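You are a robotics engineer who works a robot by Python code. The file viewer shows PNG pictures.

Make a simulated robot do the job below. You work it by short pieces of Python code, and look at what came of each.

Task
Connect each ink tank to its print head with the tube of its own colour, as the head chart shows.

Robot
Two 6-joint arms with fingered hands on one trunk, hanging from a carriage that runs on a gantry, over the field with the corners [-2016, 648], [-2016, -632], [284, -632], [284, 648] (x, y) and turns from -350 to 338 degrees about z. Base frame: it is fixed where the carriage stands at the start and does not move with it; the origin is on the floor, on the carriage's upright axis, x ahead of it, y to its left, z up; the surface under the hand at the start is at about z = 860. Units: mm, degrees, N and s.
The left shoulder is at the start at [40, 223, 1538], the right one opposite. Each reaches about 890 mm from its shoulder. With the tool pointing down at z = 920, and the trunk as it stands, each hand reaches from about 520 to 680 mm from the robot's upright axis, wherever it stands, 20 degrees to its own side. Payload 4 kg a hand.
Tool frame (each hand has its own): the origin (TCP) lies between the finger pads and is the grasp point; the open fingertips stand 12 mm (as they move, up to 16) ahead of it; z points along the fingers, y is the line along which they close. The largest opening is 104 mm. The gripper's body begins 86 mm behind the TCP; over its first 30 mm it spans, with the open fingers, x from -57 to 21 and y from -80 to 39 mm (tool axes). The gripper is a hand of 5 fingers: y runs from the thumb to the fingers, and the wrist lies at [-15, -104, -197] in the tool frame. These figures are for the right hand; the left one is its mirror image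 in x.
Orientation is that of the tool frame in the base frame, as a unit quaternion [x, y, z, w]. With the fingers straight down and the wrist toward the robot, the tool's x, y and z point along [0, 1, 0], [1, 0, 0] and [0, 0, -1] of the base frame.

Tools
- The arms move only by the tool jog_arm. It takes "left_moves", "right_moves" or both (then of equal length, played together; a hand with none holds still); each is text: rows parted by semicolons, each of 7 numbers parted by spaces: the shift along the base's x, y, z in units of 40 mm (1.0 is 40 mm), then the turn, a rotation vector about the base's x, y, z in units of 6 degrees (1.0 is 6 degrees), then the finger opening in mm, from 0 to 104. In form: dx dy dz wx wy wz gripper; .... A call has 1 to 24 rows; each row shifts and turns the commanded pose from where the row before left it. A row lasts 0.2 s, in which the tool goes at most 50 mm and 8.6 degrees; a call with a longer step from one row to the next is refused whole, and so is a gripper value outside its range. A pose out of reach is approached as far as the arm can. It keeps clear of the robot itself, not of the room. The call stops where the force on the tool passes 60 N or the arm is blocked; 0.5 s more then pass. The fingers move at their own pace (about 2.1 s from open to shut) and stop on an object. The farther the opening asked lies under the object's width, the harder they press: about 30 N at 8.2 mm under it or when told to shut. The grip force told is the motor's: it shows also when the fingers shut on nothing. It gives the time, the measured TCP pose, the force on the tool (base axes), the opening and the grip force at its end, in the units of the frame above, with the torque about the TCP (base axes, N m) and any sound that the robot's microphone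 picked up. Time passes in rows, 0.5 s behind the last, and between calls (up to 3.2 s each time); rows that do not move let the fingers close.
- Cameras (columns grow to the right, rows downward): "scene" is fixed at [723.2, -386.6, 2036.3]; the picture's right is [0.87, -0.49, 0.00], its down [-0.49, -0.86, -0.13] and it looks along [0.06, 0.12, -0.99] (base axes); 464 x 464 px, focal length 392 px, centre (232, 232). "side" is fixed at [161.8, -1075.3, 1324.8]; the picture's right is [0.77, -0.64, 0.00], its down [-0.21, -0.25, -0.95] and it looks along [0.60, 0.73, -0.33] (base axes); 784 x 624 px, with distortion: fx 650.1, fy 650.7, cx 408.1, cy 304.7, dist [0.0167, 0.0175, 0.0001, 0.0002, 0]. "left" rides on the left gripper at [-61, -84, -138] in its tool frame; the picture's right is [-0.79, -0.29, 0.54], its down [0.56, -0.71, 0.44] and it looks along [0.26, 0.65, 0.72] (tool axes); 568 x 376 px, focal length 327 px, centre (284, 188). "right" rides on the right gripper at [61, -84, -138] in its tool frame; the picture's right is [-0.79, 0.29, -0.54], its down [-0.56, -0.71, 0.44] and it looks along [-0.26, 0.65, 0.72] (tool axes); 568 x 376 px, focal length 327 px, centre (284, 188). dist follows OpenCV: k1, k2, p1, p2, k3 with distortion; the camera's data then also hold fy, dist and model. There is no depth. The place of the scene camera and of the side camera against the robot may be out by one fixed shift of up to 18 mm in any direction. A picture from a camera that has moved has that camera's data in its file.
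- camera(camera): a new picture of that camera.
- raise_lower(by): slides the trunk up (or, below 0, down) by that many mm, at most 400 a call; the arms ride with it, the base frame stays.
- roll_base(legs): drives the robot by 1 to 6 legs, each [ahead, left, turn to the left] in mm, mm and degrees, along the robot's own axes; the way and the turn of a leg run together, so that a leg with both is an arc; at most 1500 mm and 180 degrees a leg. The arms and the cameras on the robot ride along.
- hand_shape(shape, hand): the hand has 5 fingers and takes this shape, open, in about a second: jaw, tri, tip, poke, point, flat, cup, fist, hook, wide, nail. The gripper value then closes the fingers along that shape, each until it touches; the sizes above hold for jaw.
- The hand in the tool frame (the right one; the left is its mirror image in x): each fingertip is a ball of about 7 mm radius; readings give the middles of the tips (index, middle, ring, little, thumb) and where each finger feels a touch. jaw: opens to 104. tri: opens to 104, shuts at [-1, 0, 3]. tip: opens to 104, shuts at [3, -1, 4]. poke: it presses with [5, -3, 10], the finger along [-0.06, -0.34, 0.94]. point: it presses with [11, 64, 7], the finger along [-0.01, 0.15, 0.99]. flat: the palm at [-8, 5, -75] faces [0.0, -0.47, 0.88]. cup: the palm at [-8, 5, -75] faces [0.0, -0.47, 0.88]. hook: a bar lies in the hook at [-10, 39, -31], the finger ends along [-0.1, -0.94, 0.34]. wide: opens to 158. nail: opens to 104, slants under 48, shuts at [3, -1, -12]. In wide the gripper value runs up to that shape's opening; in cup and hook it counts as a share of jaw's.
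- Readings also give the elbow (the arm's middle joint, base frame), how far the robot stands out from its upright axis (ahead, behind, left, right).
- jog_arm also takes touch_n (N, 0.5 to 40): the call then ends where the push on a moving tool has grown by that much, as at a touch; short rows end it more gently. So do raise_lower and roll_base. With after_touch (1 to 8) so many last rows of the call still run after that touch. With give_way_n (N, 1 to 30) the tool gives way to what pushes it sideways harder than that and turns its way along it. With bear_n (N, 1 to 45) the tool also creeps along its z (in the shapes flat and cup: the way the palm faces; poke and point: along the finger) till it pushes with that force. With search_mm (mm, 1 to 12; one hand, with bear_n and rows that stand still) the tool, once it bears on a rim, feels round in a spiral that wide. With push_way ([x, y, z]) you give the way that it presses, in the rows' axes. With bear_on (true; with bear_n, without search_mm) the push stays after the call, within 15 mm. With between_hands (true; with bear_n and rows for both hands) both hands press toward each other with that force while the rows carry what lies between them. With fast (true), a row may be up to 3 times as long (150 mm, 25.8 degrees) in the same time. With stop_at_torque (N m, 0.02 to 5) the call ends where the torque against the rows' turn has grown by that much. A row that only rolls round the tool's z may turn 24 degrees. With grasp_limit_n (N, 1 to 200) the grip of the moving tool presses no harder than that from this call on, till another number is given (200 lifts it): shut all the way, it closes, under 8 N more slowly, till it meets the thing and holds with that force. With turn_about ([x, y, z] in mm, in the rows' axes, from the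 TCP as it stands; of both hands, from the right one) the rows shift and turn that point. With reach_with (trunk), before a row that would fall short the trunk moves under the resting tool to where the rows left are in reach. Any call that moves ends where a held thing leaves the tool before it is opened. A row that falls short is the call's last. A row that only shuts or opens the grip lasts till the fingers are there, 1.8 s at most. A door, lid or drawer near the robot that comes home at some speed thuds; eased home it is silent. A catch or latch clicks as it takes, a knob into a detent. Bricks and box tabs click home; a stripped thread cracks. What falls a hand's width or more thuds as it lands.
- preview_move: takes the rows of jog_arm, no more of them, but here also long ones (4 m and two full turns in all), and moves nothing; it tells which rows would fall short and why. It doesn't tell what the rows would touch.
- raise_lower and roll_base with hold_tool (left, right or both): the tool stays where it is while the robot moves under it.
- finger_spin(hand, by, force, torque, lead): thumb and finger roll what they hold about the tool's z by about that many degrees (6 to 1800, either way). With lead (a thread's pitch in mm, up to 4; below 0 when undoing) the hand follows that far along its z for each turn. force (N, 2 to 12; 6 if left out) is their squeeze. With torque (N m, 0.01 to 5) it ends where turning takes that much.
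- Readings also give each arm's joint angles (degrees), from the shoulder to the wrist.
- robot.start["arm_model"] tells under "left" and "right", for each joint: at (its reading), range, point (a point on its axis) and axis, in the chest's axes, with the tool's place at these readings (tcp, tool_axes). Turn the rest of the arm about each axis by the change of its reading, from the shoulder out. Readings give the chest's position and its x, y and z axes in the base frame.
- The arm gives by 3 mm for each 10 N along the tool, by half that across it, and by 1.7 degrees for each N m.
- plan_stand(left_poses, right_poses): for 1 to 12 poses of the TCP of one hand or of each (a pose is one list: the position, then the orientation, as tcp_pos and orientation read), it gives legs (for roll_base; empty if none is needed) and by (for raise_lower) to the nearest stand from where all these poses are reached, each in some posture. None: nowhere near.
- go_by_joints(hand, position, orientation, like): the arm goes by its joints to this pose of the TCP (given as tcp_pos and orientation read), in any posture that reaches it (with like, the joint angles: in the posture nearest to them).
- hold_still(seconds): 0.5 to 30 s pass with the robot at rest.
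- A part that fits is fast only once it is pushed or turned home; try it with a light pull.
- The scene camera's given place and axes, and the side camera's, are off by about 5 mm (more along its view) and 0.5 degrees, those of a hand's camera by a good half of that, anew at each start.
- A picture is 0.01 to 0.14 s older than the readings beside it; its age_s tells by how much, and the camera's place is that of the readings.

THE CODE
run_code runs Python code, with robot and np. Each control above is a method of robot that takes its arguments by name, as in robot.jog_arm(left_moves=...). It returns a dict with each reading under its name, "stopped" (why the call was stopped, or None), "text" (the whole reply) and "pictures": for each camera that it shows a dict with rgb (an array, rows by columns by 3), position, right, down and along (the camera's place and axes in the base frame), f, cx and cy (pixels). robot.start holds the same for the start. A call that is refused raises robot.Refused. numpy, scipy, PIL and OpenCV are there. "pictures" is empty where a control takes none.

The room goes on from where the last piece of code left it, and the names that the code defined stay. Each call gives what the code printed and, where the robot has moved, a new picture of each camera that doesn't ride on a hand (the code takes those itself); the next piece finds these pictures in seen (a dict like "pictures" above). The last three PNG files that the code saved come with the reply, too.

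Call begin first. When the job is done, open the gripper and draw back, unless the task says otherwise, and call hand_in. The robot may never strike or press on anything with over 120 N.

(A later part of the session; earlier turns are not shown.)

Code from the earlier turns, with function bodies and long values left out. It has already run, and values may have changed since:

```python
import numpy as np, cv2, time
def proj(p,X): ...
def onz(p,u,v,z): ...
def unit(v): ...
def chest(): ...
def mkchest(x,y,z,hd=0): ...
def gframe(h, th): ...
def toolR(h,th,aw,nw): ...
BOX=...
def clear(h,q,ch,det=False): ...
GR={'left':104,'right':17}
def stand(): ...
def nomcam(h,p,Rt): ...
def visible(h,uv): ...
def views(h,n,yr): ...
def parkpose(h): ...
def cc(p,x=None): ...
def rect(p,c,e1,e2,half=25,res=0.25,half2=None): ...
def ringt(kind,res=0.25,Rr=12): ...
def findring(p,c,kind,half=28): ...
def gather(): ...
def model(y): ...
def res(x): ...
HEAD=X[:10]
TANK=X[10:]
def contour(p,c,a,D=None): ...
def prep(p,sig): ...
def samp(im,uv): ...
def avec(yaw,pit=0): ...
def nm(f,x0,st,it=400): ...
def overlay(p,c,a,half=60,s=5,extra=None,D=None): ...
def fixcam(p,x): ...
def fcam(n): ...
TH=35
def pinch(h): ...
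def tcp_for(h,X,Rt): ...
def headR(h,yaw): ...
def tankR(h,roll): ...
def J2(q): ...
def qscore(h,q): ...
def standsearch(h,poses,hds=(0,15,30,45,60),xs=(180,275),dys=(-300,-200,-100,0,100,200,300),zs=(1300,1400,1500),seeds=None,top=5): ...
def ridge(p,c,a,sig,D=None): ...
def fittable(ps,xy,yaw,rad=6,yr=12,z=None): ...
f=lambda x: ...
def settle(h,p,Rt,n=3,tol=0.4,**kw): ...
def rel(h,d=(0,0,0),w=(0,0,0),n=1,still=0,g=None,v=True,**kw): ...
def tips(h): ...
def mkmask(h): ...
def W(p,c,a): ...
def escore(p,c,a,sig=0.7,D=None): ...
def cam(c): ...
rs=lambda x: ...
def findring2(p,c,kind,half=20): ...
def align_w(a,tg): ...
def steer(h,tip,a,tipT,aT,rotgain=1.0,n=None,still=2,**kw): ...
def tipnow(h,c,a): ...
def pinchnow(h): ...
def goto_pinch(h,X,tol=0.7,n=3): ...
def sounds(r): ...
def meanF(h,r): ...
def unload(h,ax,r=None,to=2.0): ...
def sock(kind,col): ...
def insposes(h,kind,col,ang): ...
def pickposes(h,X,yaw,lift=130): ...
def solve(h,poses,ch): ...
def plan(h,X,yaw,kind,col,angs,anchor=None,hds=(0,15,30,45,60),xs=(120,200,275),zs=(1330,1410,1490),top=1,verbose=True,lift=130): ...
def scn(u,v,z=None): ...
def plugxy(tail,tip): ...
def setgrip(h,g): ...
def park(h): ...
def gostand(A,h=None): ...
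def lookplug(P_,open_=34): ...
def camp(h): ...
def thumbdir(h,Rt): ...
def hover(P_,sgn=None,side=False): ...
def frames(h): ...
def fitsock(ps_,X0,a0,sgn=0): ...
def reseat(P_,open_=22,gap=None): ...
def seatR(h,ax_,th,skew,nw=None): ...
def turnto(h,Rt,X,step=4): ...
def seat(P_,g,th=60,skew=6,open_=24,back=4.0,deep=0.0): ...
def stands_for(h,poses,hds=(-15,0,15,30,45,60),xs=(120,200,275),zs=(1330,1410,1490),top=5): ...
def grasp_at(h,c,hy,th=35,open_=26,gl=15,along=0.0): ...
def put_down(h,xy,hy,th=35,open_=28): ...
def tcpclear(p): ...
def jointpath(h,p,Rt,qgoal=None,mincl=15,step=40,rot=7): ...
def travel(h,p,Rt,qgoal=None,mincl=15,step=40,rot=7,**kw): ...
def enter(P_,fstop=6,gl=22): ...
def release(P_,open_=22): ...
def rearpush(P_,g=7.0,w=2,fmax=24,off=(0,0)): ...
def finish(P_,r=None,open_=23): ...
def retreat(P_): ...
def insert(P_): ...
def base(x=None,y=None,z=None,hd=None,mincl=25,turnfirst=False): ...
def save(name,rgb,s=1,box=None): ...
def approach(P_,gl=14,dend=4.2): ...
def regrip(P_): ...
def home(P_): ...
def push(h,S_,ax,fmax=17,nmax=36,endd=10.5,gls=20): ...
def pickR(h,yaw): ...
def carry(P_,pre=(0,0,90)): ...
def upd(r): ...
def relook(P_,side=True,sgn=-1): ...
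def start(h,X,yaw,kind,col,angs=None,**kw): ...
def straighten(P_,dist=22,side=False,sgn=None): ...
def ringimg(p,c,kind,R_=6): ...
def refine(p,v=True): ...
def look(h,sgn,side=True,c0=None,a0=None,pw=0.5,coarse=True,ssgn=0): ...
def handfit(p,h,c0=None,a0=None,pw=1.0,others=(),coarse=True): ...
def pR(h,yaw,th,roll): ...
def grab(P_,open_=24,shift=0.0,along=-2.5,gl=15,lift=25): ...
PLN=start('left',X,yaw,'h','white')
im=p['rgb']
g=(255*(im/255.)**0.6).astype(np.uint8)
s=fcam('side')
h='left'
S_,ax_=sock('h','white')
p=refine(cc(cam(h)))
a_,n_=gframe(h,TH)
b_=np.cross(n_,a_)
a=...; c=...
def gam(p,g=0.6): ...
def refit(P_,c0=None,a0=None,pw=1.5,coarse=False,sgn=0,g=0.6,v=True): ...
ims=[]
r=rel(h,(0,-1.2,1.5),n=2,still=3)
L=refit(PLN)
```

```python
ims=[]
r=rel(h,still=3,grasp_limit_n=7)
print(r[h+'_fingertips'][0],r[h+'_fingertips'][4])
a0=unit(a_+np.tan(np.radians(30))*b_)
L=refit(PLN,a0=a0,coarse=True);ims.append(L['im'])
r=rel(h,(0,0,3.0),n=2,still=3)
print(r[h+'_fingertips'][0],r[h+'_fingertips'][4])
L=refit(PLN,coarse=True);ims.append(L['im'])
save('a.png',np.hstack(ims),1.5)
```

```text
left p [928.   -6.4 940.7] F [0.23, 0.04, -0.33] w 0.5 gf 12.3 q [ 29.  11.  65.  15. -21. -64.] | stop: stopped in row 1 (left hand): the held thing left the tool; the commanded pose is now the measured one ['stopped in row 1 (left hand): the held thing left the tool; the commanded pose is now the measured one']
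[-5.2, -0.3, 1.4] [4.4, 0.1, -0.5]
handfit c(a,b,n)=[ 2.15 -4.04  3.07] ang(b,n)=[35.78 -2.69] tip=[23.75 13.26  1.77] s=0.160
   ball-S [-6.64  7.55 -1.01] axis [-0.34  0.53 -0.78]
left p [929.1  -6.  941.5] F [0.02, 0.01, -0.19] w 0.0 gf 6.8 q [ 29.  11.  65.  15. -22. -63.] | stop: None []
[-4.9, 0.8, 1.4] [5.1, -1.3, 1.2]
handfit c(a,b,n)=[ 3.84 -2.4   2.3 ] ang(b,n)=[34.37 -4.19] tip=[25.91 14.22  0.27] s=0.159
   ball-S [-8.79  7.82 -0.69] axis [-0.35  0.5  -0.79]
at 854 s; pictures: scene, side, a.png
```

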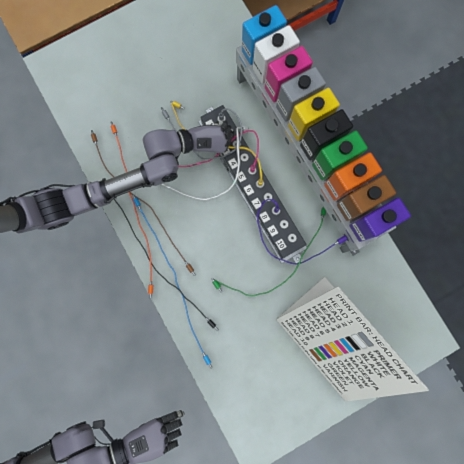

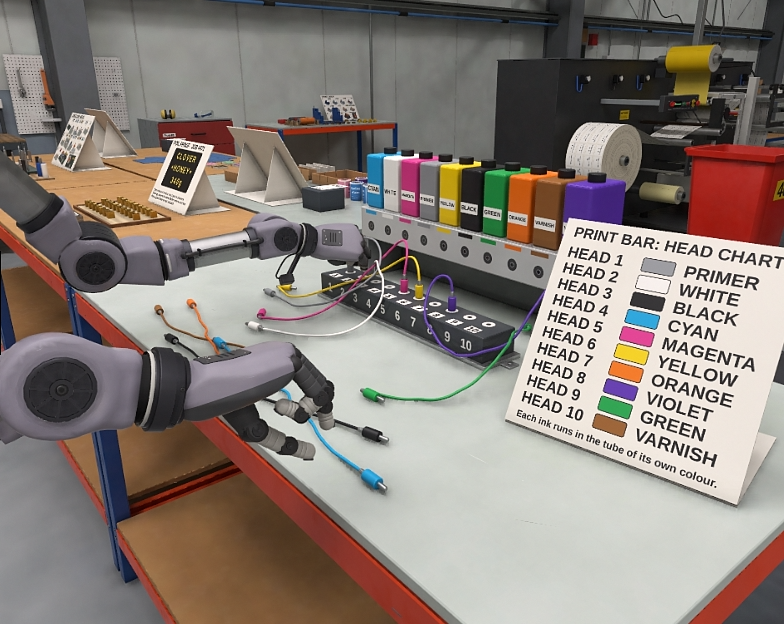

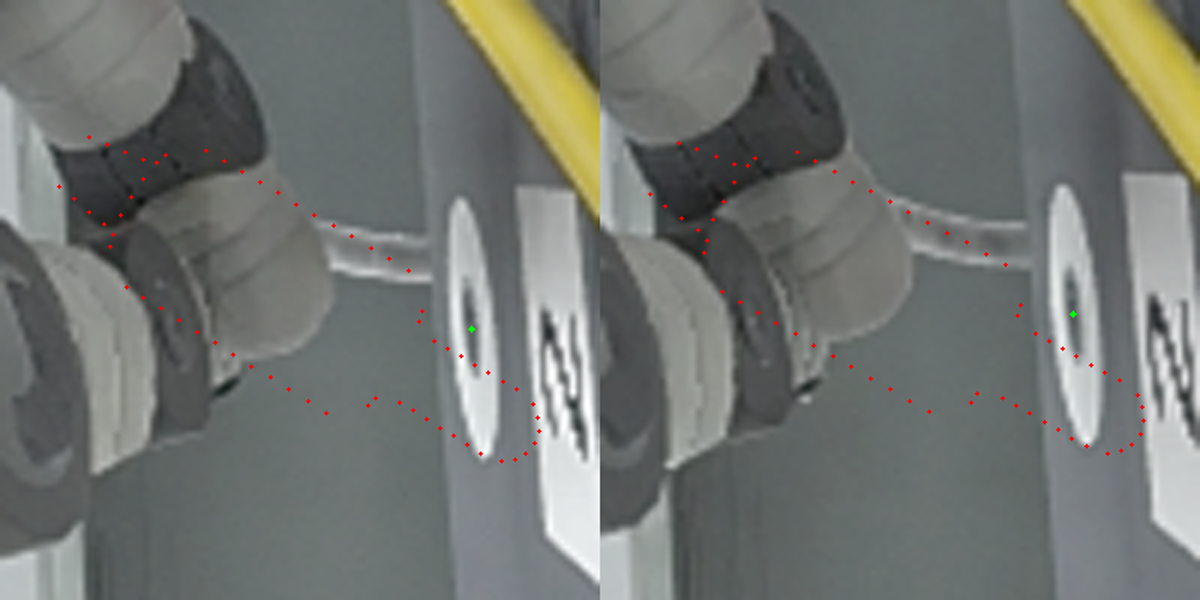

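```python
h='left'
rel(h,(-35,0,8),n=3,g=0,v=False);rel(h,(-70,0,70),n=5,still=2)
p=cc(cam(h));save('a.png',gam(p,0.8)['rgb'],2)
a_,n_=gframe(h,TH);b_=np.cross(n_,a_);B=np.c_[a_,b_,n_]
for g in (34,24,20,16,13,10,6):
    GR[h]=g;r=rel(h,still=1,v=False);r=rel(h,still=2,v=False);ft=np.array(r[h+'_fingertips'])
    print(g,r[h+'_grip_width'],'idx',B.T@(ft[0]-pinch(h)),'thb',B.T@(ft[4]-pinch(h)))
```

```text
left p [ 824.5   -5.1 1020.3] F [-0.55, -0.2, 0.24] w 0.0 gf 7.2 q [ 12.  14. 102.   6. -42. -50.] | stop: None []
34 33.4 idx [ -1.8  -24.49   0.33] thb [ 2.3  24.79 -0.28]
24 23.9 idx [ -1.19 -19.79   0.3 ] thb [ 0.81 19.82  0.21]
20 20.0 idx [ -1.18 -17.07  -0.46] thb [ 0.83 17.54  0.13]
16 16.8 idx [ -0.3  -15.2   -0.17] thb [ 0.14 15.09  0.88]
13 10.9 idx [  0.44 -15.06  -0.06] thb [ 0.42 14.21  1.11]
10 8.2 idx [ -0.48 -12.7    0.87] thb [-0.2  12.32  1.37]
6 5.5 idx [ -0.01 -11.33   0.06] thb [-0.64  9.27  0.58]
at 868 s; pictures: scene, side, a.png
```

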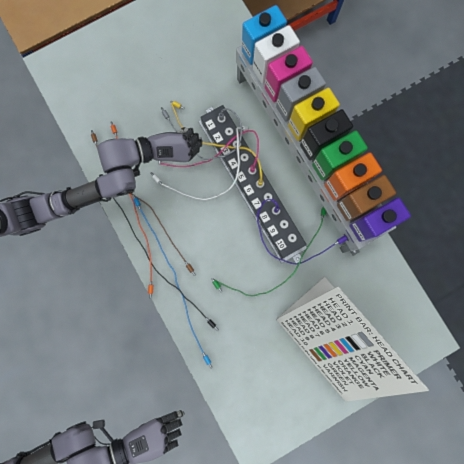

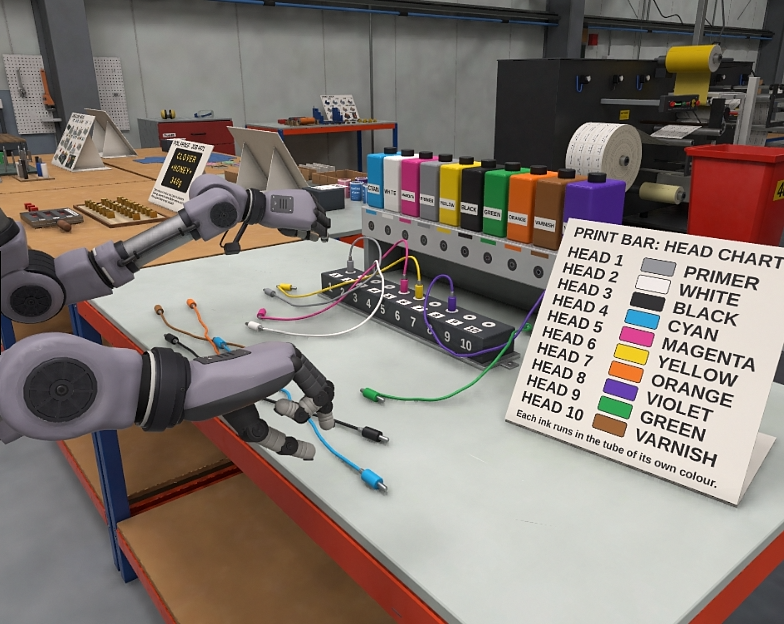

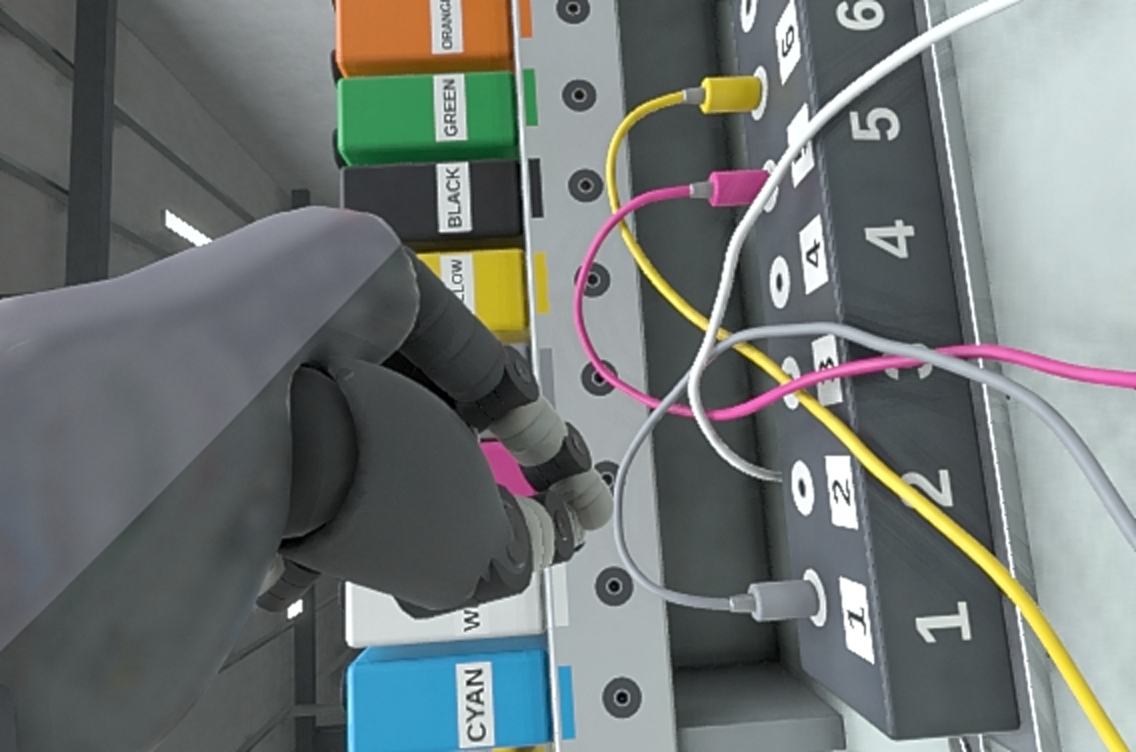

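```python
h='left'
rel(h,(-90,0,40),n=5,g=24,still=1)
ims=[]
def snap_(h,g):
    GR[h]=g;r=rel(h,still=1,v=False);r=rel(h,still=3,v=False);ft=np.array(r[h+'_fingertips'])
    print(g,r[h+'_grip_width'],'idx',ft[0],'thb',ft[4],'mid',ft[1])
    p=gam(cc(cam(h)),0.8);return cv2.resize(p['rgb'][130:330,150:370],None,fx=2.1,fy=2.1,interpolation=cv2.INTER_CUBIC)
row1=[snap_(h,g) for g in (34,24,14,4)]
r=robot.hand_shape(shape='nail',hand='left');upd(r) if True else None
row2=[snap_(h,g) for g in (34,24,14,4)]
save('a.png',np.vstack([np.hstack(row1),np.hstack(row2)]))
```

```text
left p [ 732.3   -6.  1060.3] F [-0.5, -0.8, 0.1] w 23.1 gf 0.2 q [  0.  15. 124.   2. -52. -45.] | stop: None []
34 32.4 idx [-7.5 23.1  4.3] thb [ -0.3 -25.    3.8] mid [  9.4  -3.9 -46.9]
24 23.8 idx [-6.3 18.5  4.4] thb [ -0.1 -20.3   2.8] mid [ 10.5  -3.2 -47.4]
14 14.1 idx [-7.  13.   4.6] thb [  0.1 -15.1   2.6] mid [ 10.4  -4.4 -47.1]
4 3.0 idx [-6.4  7.9  3.4] thb [-0.7 -9.6  2.6] mid [ 10.4  -4.4 -47.1]
34 34.4 idx [ -8.4  23.  -12.5] thb [ -0.9 -23.5 -13.2] mid [ 10.4  -4.4 -47.1]
24 24.2 idx [ -8.1  18.3 -12.2] thb [ -1.6 -20.2 -13.5] mid [ 10.4  -4.4 -47.1]
14 13.5 idx [ -7.6  12.7 -11.9] thb [  0.1 -15.7 -12.8] mid [ 10.4  -4.4 -47.1]
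4 4.2 idx [ -7.2   8.4 -12.1] thb [ -1.1 -10.3 -12.6] mid [ 10.4  -4.4 -47.1]
at 890 s; pictures: scene, side, a.png
```

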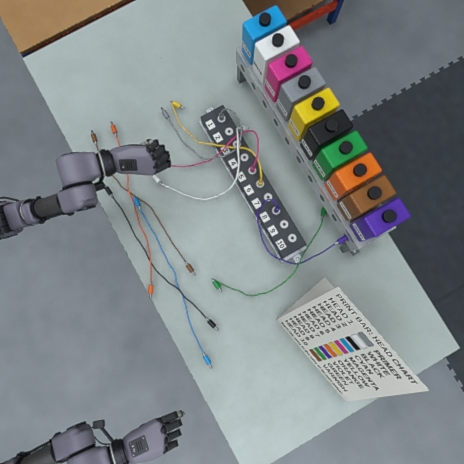

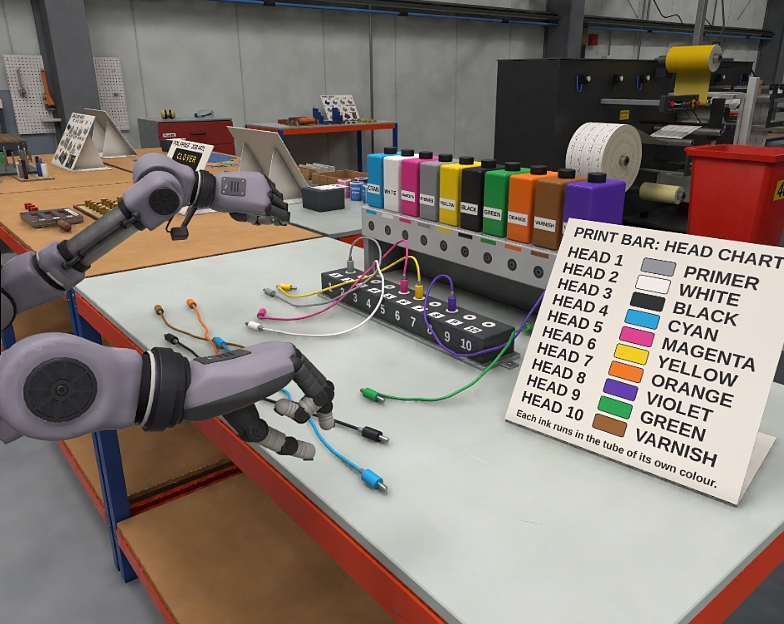

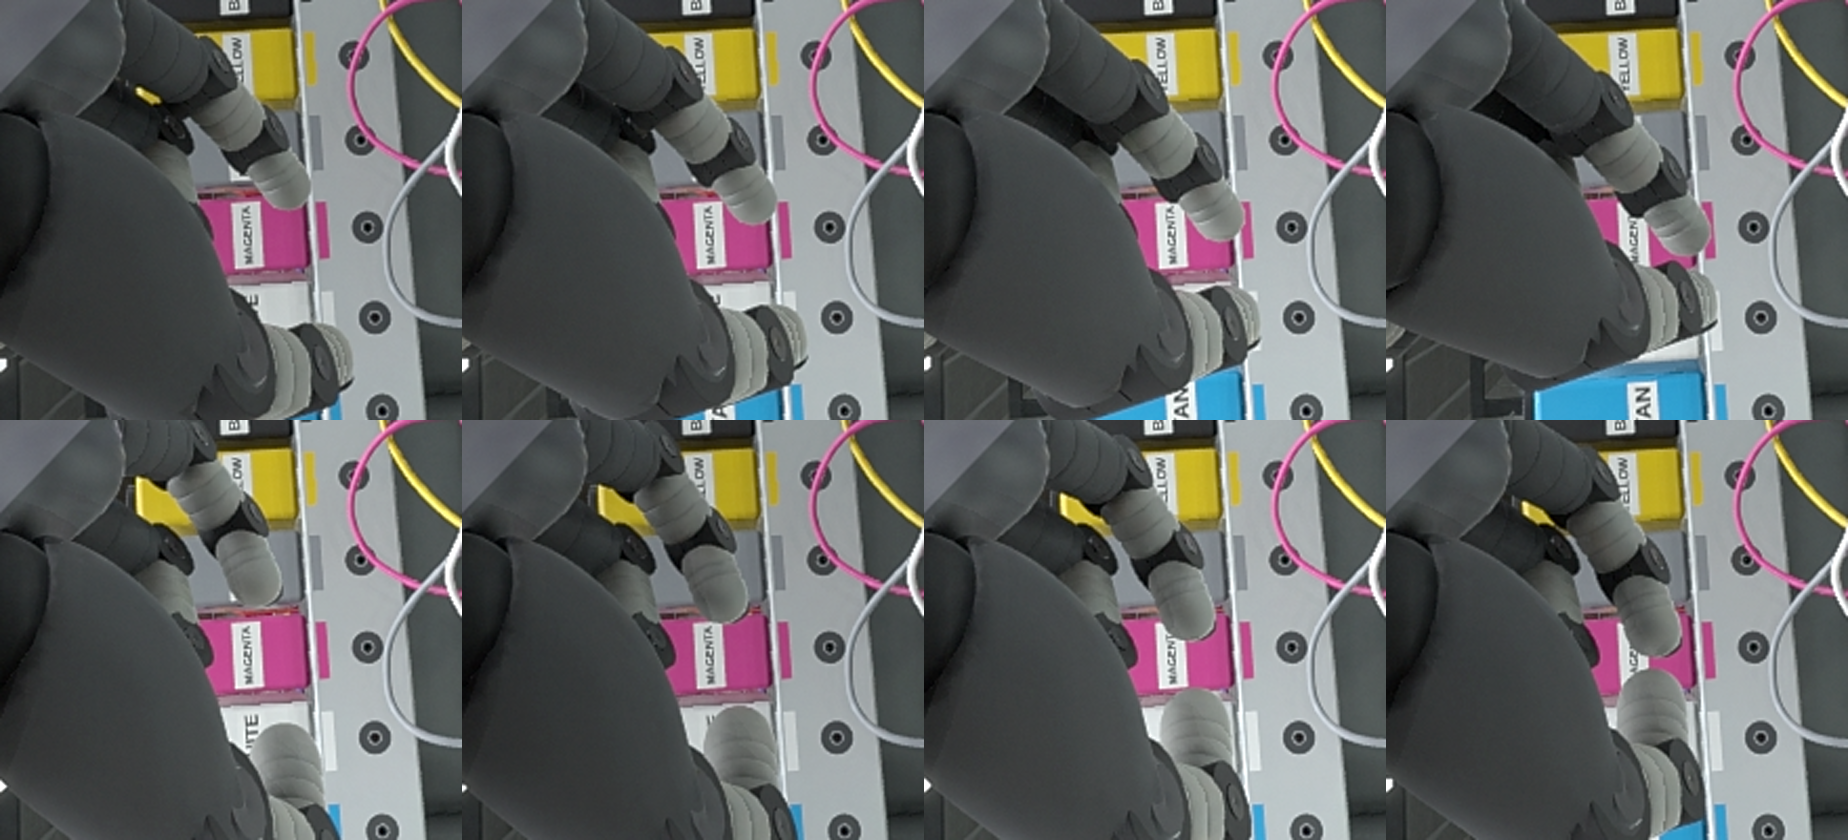

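```python
r=robot.hand_shape(shape='tip',hand='left');upd(r);GR['left']=24;rel('left',still=1,v=False)
s=fcam('scene');save('a.png',s['rgb'],5,(80,90,400,380))
```

```text
at 893 s; pictures: scene, side, a.png
```

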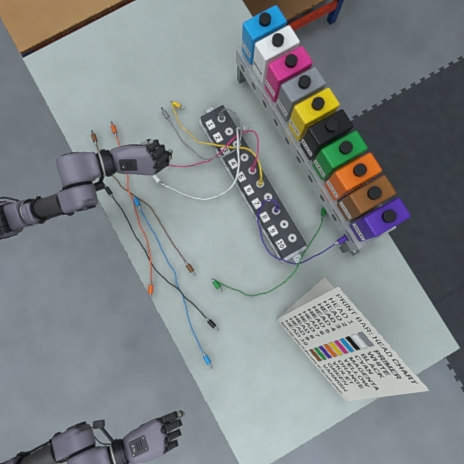

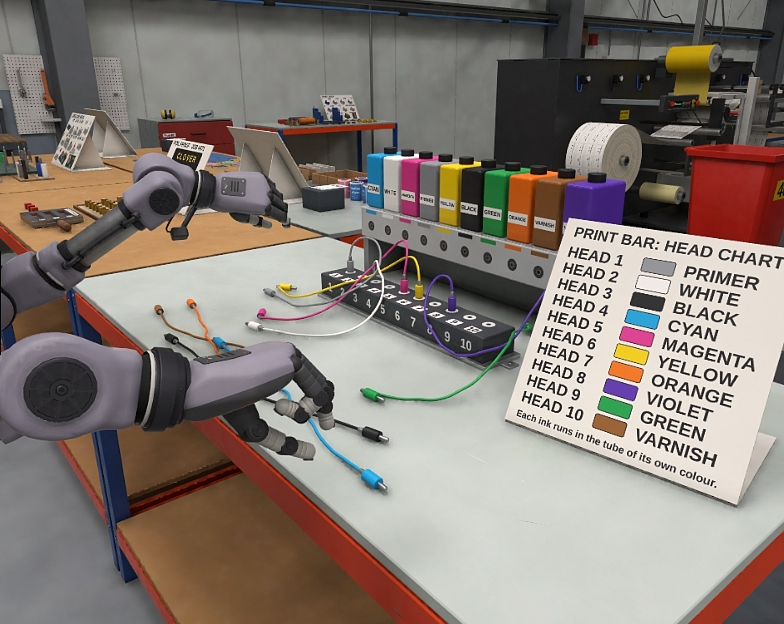

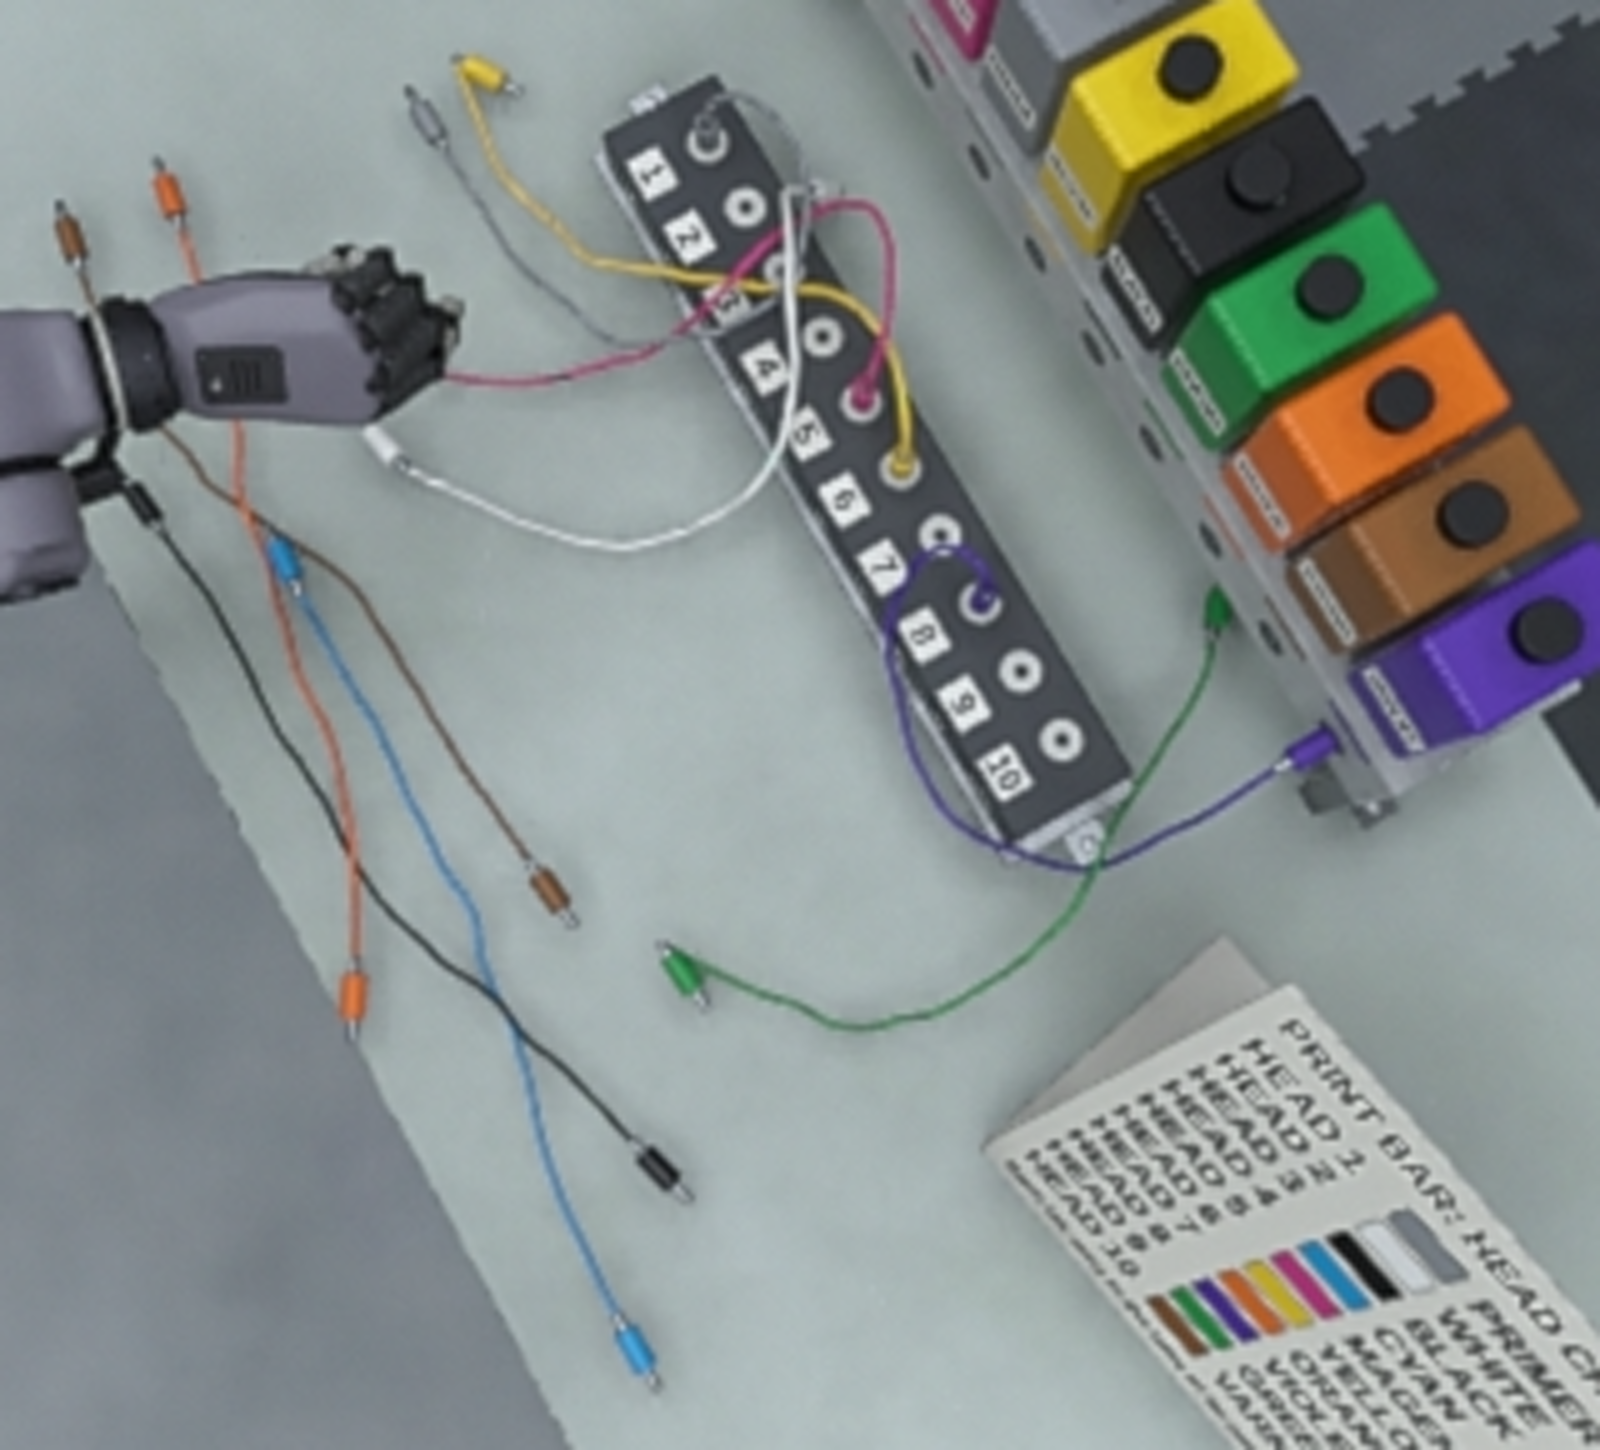

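```python
X,yaw=plugxy((216.6,284.4),(220.6,290.6));print(X,yaw)
print(scn(80+860/5,90+1026/5),scn(80+1100/5,90+860/5,890),scn(80+1217/5,90+608/5))
PLN=start('left',X,yaw,'h','green',zs=(1330,1410))
print(stand())
```

```text
[ 676.94 -375.95  867.3 ] -86.4381523087426
[ 751.8  -454.84  867.3 ] [ 920.4  -440.24  890.  ] [1064.17 -345.86  867.3 ]
67.7 left A [ 120. -525. 1330.  -15.] yB -525 ang -30 [ -4.  14. 108.  17. -61.  49.] [ 29.  10.  65.  12. -22. -60.] {'ok': True, 'm': 20, 'cl': 117, 'sm': 69, 'j2': 9, 'q': array([ 15.,  12., 100.,   5., -43., -50.])} {'table': (58, 18), 'bar': (17, 19), 'rack': (106, 17), 'tanks': (122, 16), 'cam': (645, 0), 'bench2': (806, 11), 'chart': (139, 15)}
stand [ 120.3 -532.6 1329.2  -14.2]
left p [ 673.  -335.6  994.8] F [0.7, -0.9, -0.4] w 32.6 gf 0.0 q [ -1.  30. 124.  28. -76.  62.] | stop: None []
plug [ 677.1  -377.08  867.3 ] -84.4 0.55
[ 120.3 -533.  1329.2  -14.2]
at 901 s; pictures: scene, side, a.png
```

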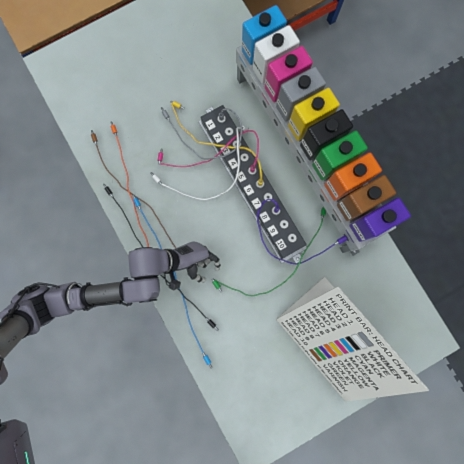

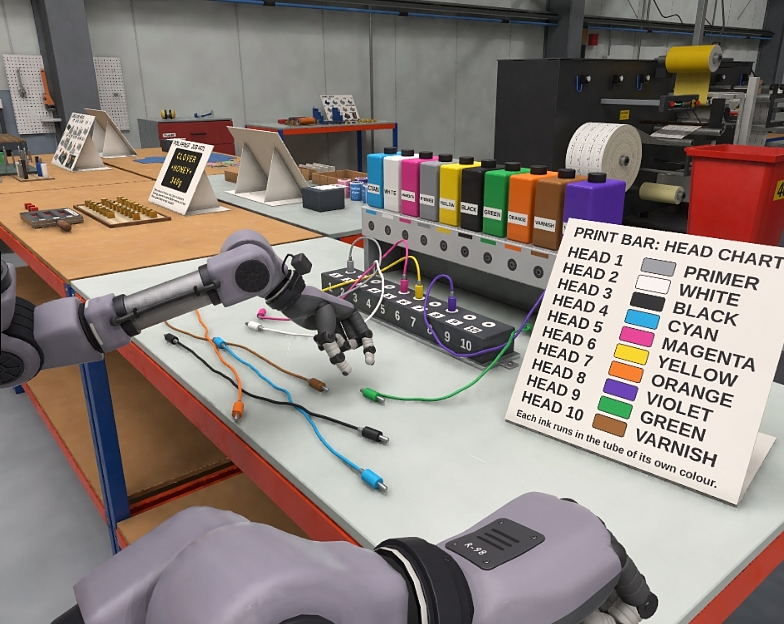

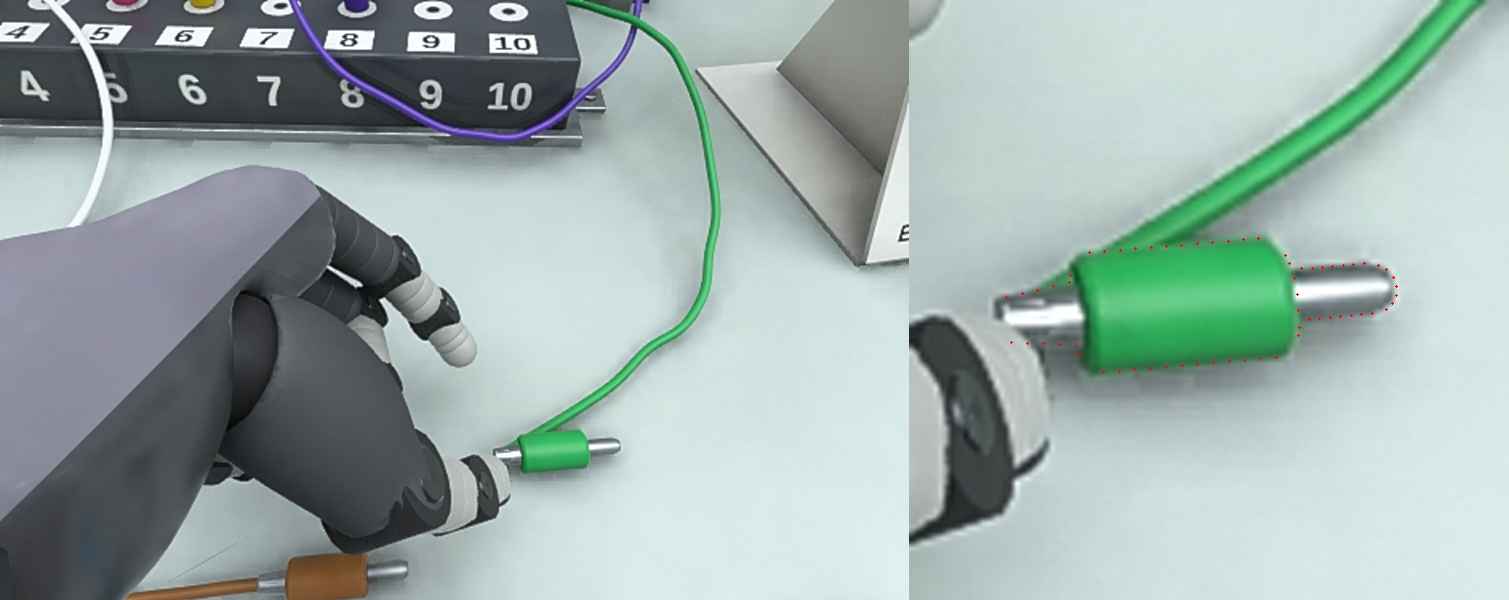

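```python
def cmask(p,col):
    hsv=cv2.cvtColor(p['rgb'],cv2.COLOR_RGB2HSV).astype(float);H,S,V=hsv[...,0]*2,hsv[...,1]/255,hsv[...,2]/255
    hc={'green':140,'cyan':200,'magenta':328,'yellow':50,'orange':18,'violet':260,'brown':25}[col]
    d=np.abs((H-hc+180)%360-180);m=np.exp(-(d/18)**2)*np.clip((S-0.15)/0.4,0,1)
    return cv2.GaussianBlur(m.astype(np.float32),(0,0),0.7)
def trace(pA,uvs,others,col,zr=(860,1100)):
    ms=[cmask(o,col) for o in others];mA=cmask(pA,col);out=[]
    for u,v in uvs:
        u0,v0=int(u),int(v);sub=mA[v0-3:v0+4,u0-3:u0+4];yy,xx=np.mgrid[-3:4,-3:4];u,v=u0+.5+(sub*xx).sum()/sub.sum(),v0+.5+(sub*yy).sum()/sub.sum()
        zs=np.arange(*zr,0.5);Xs=np.array([onz(pA,u,v,z) for z in zs]);sc=[samp(m[...,None],proj(o,Xs))[:,0] for m,o in zip(ms,others)]
        tot=sum(np.sqrt(s+1e-3) for s in sc);i=np.argmax(tot);out.append(Xs[i]);print(np.round([u,v],1),Xs[i],[(zs[np.argmax(s)],round(float(s.max()),2)) for s in sc])
    return np.array(out)
pL=refine(cc(cam('left')));sS=fcam('scene');sD=fcam('side')
uvs=np.array([(600,395),(650,345),(700,305),(716,215),(706,130),(685,70),(660,35),(620,12)])/1.6
T=trace(pL,uvs,[sS,sD],'green',(860,960))
```

```text
no rings
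[375.4 246.4] [ 703.92 -401.17  862.5 ] [(np.float64(915.5), 0.91), (np.float64(862.5), 0.64)]
[406.9 216.1] [ 728.3  -428.39  863.5 ] [(np.float64(948.5), 0.34), (np.float64(863.5), 0.75)]
[437.  190.3] [ 748.42 -454.22  869.  ] [(np.float64(883.5), 0.12), (np.float64(869.0), 0.72)]
[447.4 134.5] [ 793.63 -469.22  884.  ] [(np.float64(884.0), 0.16), (np.float64(884.0), 0.64)]
[440.8  81.6] [ 837.03 -468.35  903.  ] [(np.float64(903.5), 0.13), (np.float64(903.0), 0.79)]
[427.8  43.8] [ 872.62 -461.61  916.  ] [(np.float64(917.0), 0.22), (np.float64(916.0), 0.94)]
[411.8  22.4] [ 895.15 -450.44  923.  ] [(np.float64(923.0), 0.23), (np.float64(923.0), 0.85)]
[387.3   8.5] [ 922.48 -433.66  922.  ] [(np.float64(922.0), 0.16), (np.float64(922.5), 0.77)]
at 901 s; pictures: none, as the robot has not moved
```

```python
print(BOX)
h='left';G=np.array([812,-469,892.])
ch=chest()
for th,hy in [(10,-180),(10,-160),(0,-160),(20,-160),(0,-140),(20,0),(35,0),(20,-20)]:
    Rt=toolR(h,th,avec(hy),[0,0,-1]);g=tcp_for(h,G-[0,0,3],Rt)
    poses=[(g+[0,0,70],Rt),(g,Rt),(g+[20,30,150],Rt)]
    print(th,hy);res=stands_for(h,poses,hds=(15,30,45,60),top=2)
```

```text
{'table': ([490, -900, 700], [1215, 575, 860]), 'bar': ([872, -400, 860], [958, 76, 916]), 'rack': ([1043, -475, 860], [1160, 152, 1030]), 'tanks': ([1052, -470, 1030], [1155, 146, 1175]), 'cam': ([110, -1130, 1270], [215, -1025, 1380]), 'bench2': ([480, 590, 700], [1250, 2000, 960])}
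10 -180
65.0 [ 200. -600. 1410.  -30.] [ 13.  35.  75.  71. -76. -56.] [26, 26, 55] 17
65.0 [ 200. -525. 1410.  -30.] [ 17.  26.  76.  61. -77. -52.] [26, 26, 55] 26
10 -160
65.0 [ 275. -600. 1410.  -15.] [  9.  16.  91.  47. -76. -39.] [37, 36, 65] 37
65.0 [ 275. -600. 1490.  -15.] [ 12.  13.  74.  48. -66. -50.] [37, 36, 65] 37
0 -160
65.0 [ 200. -600. 1410.  -15.] [ 18.  13.  80.  42. -68. -48.] [40, 34, 68] 40
65.0 [ 200. -600. 1490.  -15.] [ 21.  11.  61.  45. -57. -60.] [40, 34, 68] 32
20 -160
65.0 [ 275. -600. 1490.  -15.] [ 19.  14.  63.  54. -72. -50.] [38, 29, 64] 38
65.0 [ 275. -525. 1490.  -15.] [ 20.   6.  63.  45. -71. -46.] [38, 29, 64] 38
0 -140
65.0 [ 120. -600. 1330.  -15.] [ 28.  11.  77.  27. -68. -25.] [47, 38, 76] 47
65.0 [ 120. -600. 1410.  -15.] [ 28.   9.  63.  29. -55. -32.] [47, 38, 76] 24
20 0
47.5 [ 200. -600. 1490.  -30.] [ 19.   2.  50. -36. -86. 148.] [43, 13, 68] -48
46.0 [ 120. -600. 1490.  -45.] [ 19.  18.  44. -19. -84. 152.] [43, 13, 68] -11
35 0
54.1 [ 120. -600. 1410.  -30.] [ 23.   4.  55. -42. -82. 152.] [52, 31, 81] 17
48.1 [ 200. -600. 1410.  -30.] [  9.  -0.  74. -45. -88. 150.] [52, 31, 81] 17
20 -20
64.1 [ 120. -600. 1490.  -30.] [ 27.   6.  37. -38. -67. 135.] [55, 34, 84] -48
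57.8 [ 200. -600. 1490.  -30.] [ 10.   3.  62. -39. -75. 132.] [55, 34, 84] -48
at 901 s; pictures: none, as the robot has not moved
```

```python
h='left';Rt=toolR(h,10,avec(-160),[0,0,-1]);g=tcp_for(h,G-[0,0,3],Rt)
A=np.array([200,-525,1410,-15.])
poses=[(g+[0,0,70],Rt),(g,Rt),(g+[20,30,150],Rt),(g+[0,60,300],Rt)]
r_=solve(h,poses[:3],mkchest(*A));print(r_,[clear(h,q,mkchest(*A),True) for q in r_[1]])
print(solve(h,poses,mkchest(*A)))
rel(h,(0,0,60),n=3,v=False)
gostand(A,h);GR[h]=34
travel(h,g+[0,0,70],Rt,r_[1][0]);P0,p=camp(h)
rel(h,G+[0,0,22]-P0,n=4,still=2)
P0,p=camp(h);im=p['rgb'].copy()
for X in T: cv2.circle(im,tuple(int(v) for v in proj(p,X)),1,(255,0,0),-1)
cv2.circle(im,tuple(int(v) for v in proj(p,G)),2,(0,0,255),-1)
save('a.png',im,2.5)
```

```text
(np.float64(62.86381671867228), [array([ 25.9 ,   6.42,  81.86,  37.43, -83.15, -35.69]), array([ 26.04,   5.69,  69.24,  38.31, -73.18, -43.38]), array([ 31.17,  11.95,  87.24,  42.64, -92.14, -29.94])]) [{'table': (124, 17), 'bar': (88, 16), 'rack': (156, 16), 'tanks': (166, 16), 'cam': (650, 0), 'bench2': (872, 3), 'chart': (38, 15)}, {'table': (54, 17), 'bar': (36, 16), 'rack': (156, 16), 'tanks': (174, 15), 'cam': (650, 0), 'bench2': (862, 11), 'chart': (39, 15)}, {'table': (204, 17), 'bar': (154, 17), 'rack': (149, 16), 'tanks': (145, 16), 'cam': (650, 0), 'bench2': (850, 3), 'chart': (65, 15)}]
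(np.float64(46.533097573222605), [array([ 25.9 ,   6.42,  81.86,  37.43, -83.15, -35.69]), array([ 26.04,   5.69,  69.24,  38.31, -73.18, -43.38]), array([ 31.17,  11.95,  87.24,  42.64, -92.14, -29.94]), array([  38.98,   20.4 ,  102.62,   54.38, -108.47,  -13.58])])
stand [ 197.3 -519.  1408.1  -14. ]
left p [ 814.7 -468.3  961.3] F [-0.1, 0.2, -1.3] w 32.6 gf 0.0 q [ 28.   4.  80.  36. -83. -37.] | stop: None []
left p [ 814.8 -466.   916. ] F [0.02, -0.37, 0.15] w 32.6 gf 0.0 q [ 27.   4.  72.  36. -77. -42.] | stop: None []
at 909 s; pictures: scene, side, a.png
```

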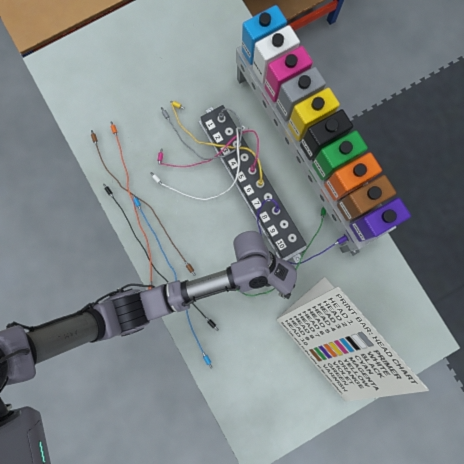

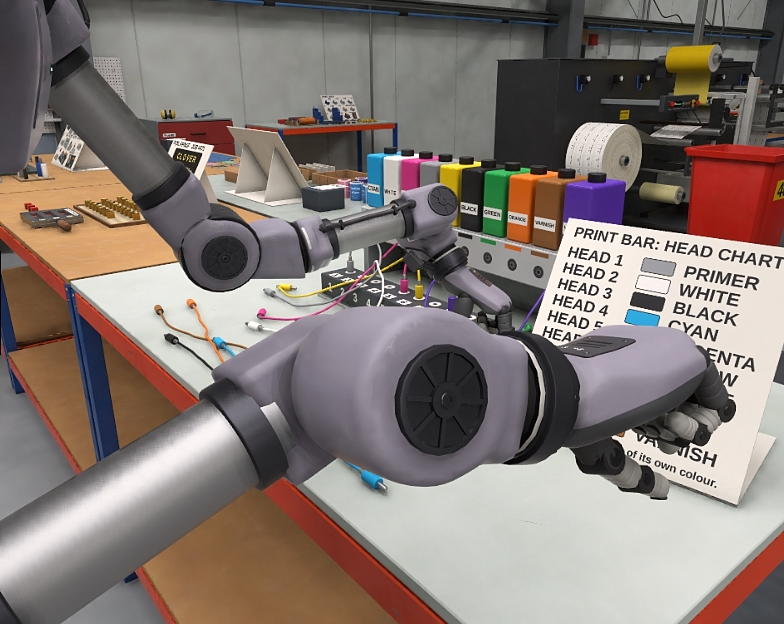

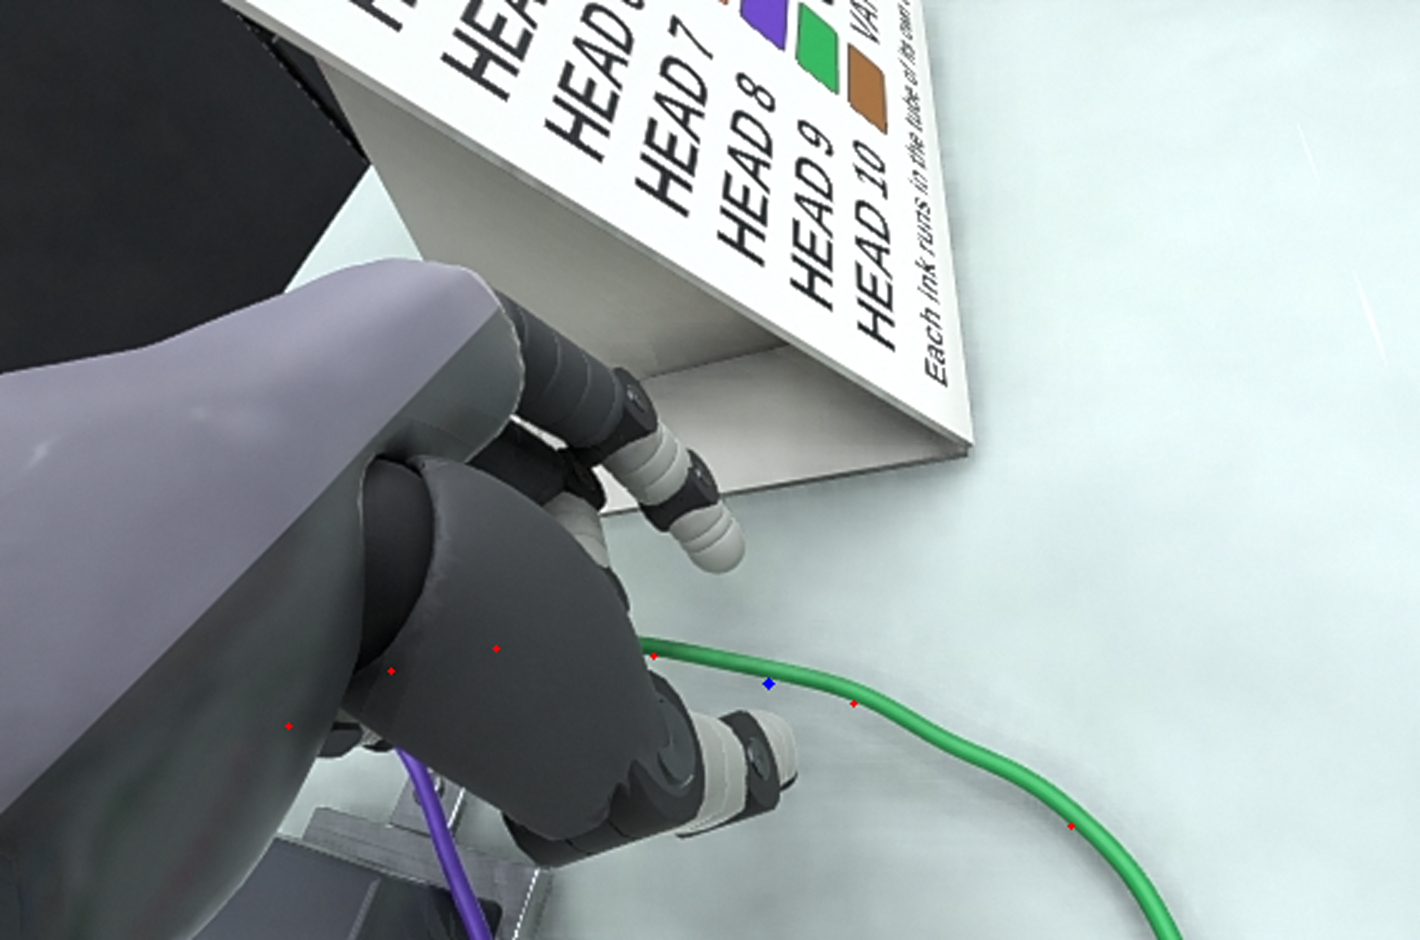

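```python
P0,p=camp(h);rel(h,G+[0,-1.5,0]-P0,n=4,still=2)
im1=cc(cam(h))['rgb']
GR[h]=0;rel(h,grasp_limit_n=10,v=False);r=rel(h,still=2)
im2=cc(cam(h))['rgb']
r=rel(h,(0,8,40),n=5,still=3)
im3=cc(cam(h))['rgb']
save('a.png',np.hstack([i[150:350,190:400] for i in (im1,im2,im3)]),3)
```

```text
left p [ 815.  -468.7  893.1] F [-0.2, -0.02, 0.01] w 32.6 gf 0.1 q [ 28.   4.  68.  37. -73. -44.] | stop: None []
left p [ 814.9 -468.6  893.1] F [-0.04, -0.03, -0.03] w 0.0 gf 9.5 q [ 28.   4.  68.  37. -73. -44.] | stop: None []
left p [ 815.7 -460.8  933.7] F [0.04, 0.29, -0.1] w 0.0 gf 10.4 q [ 27.   5.  76.  37. -80. -40.] | stop: None []
at 917 s; pictures: scene, side, a.png
```

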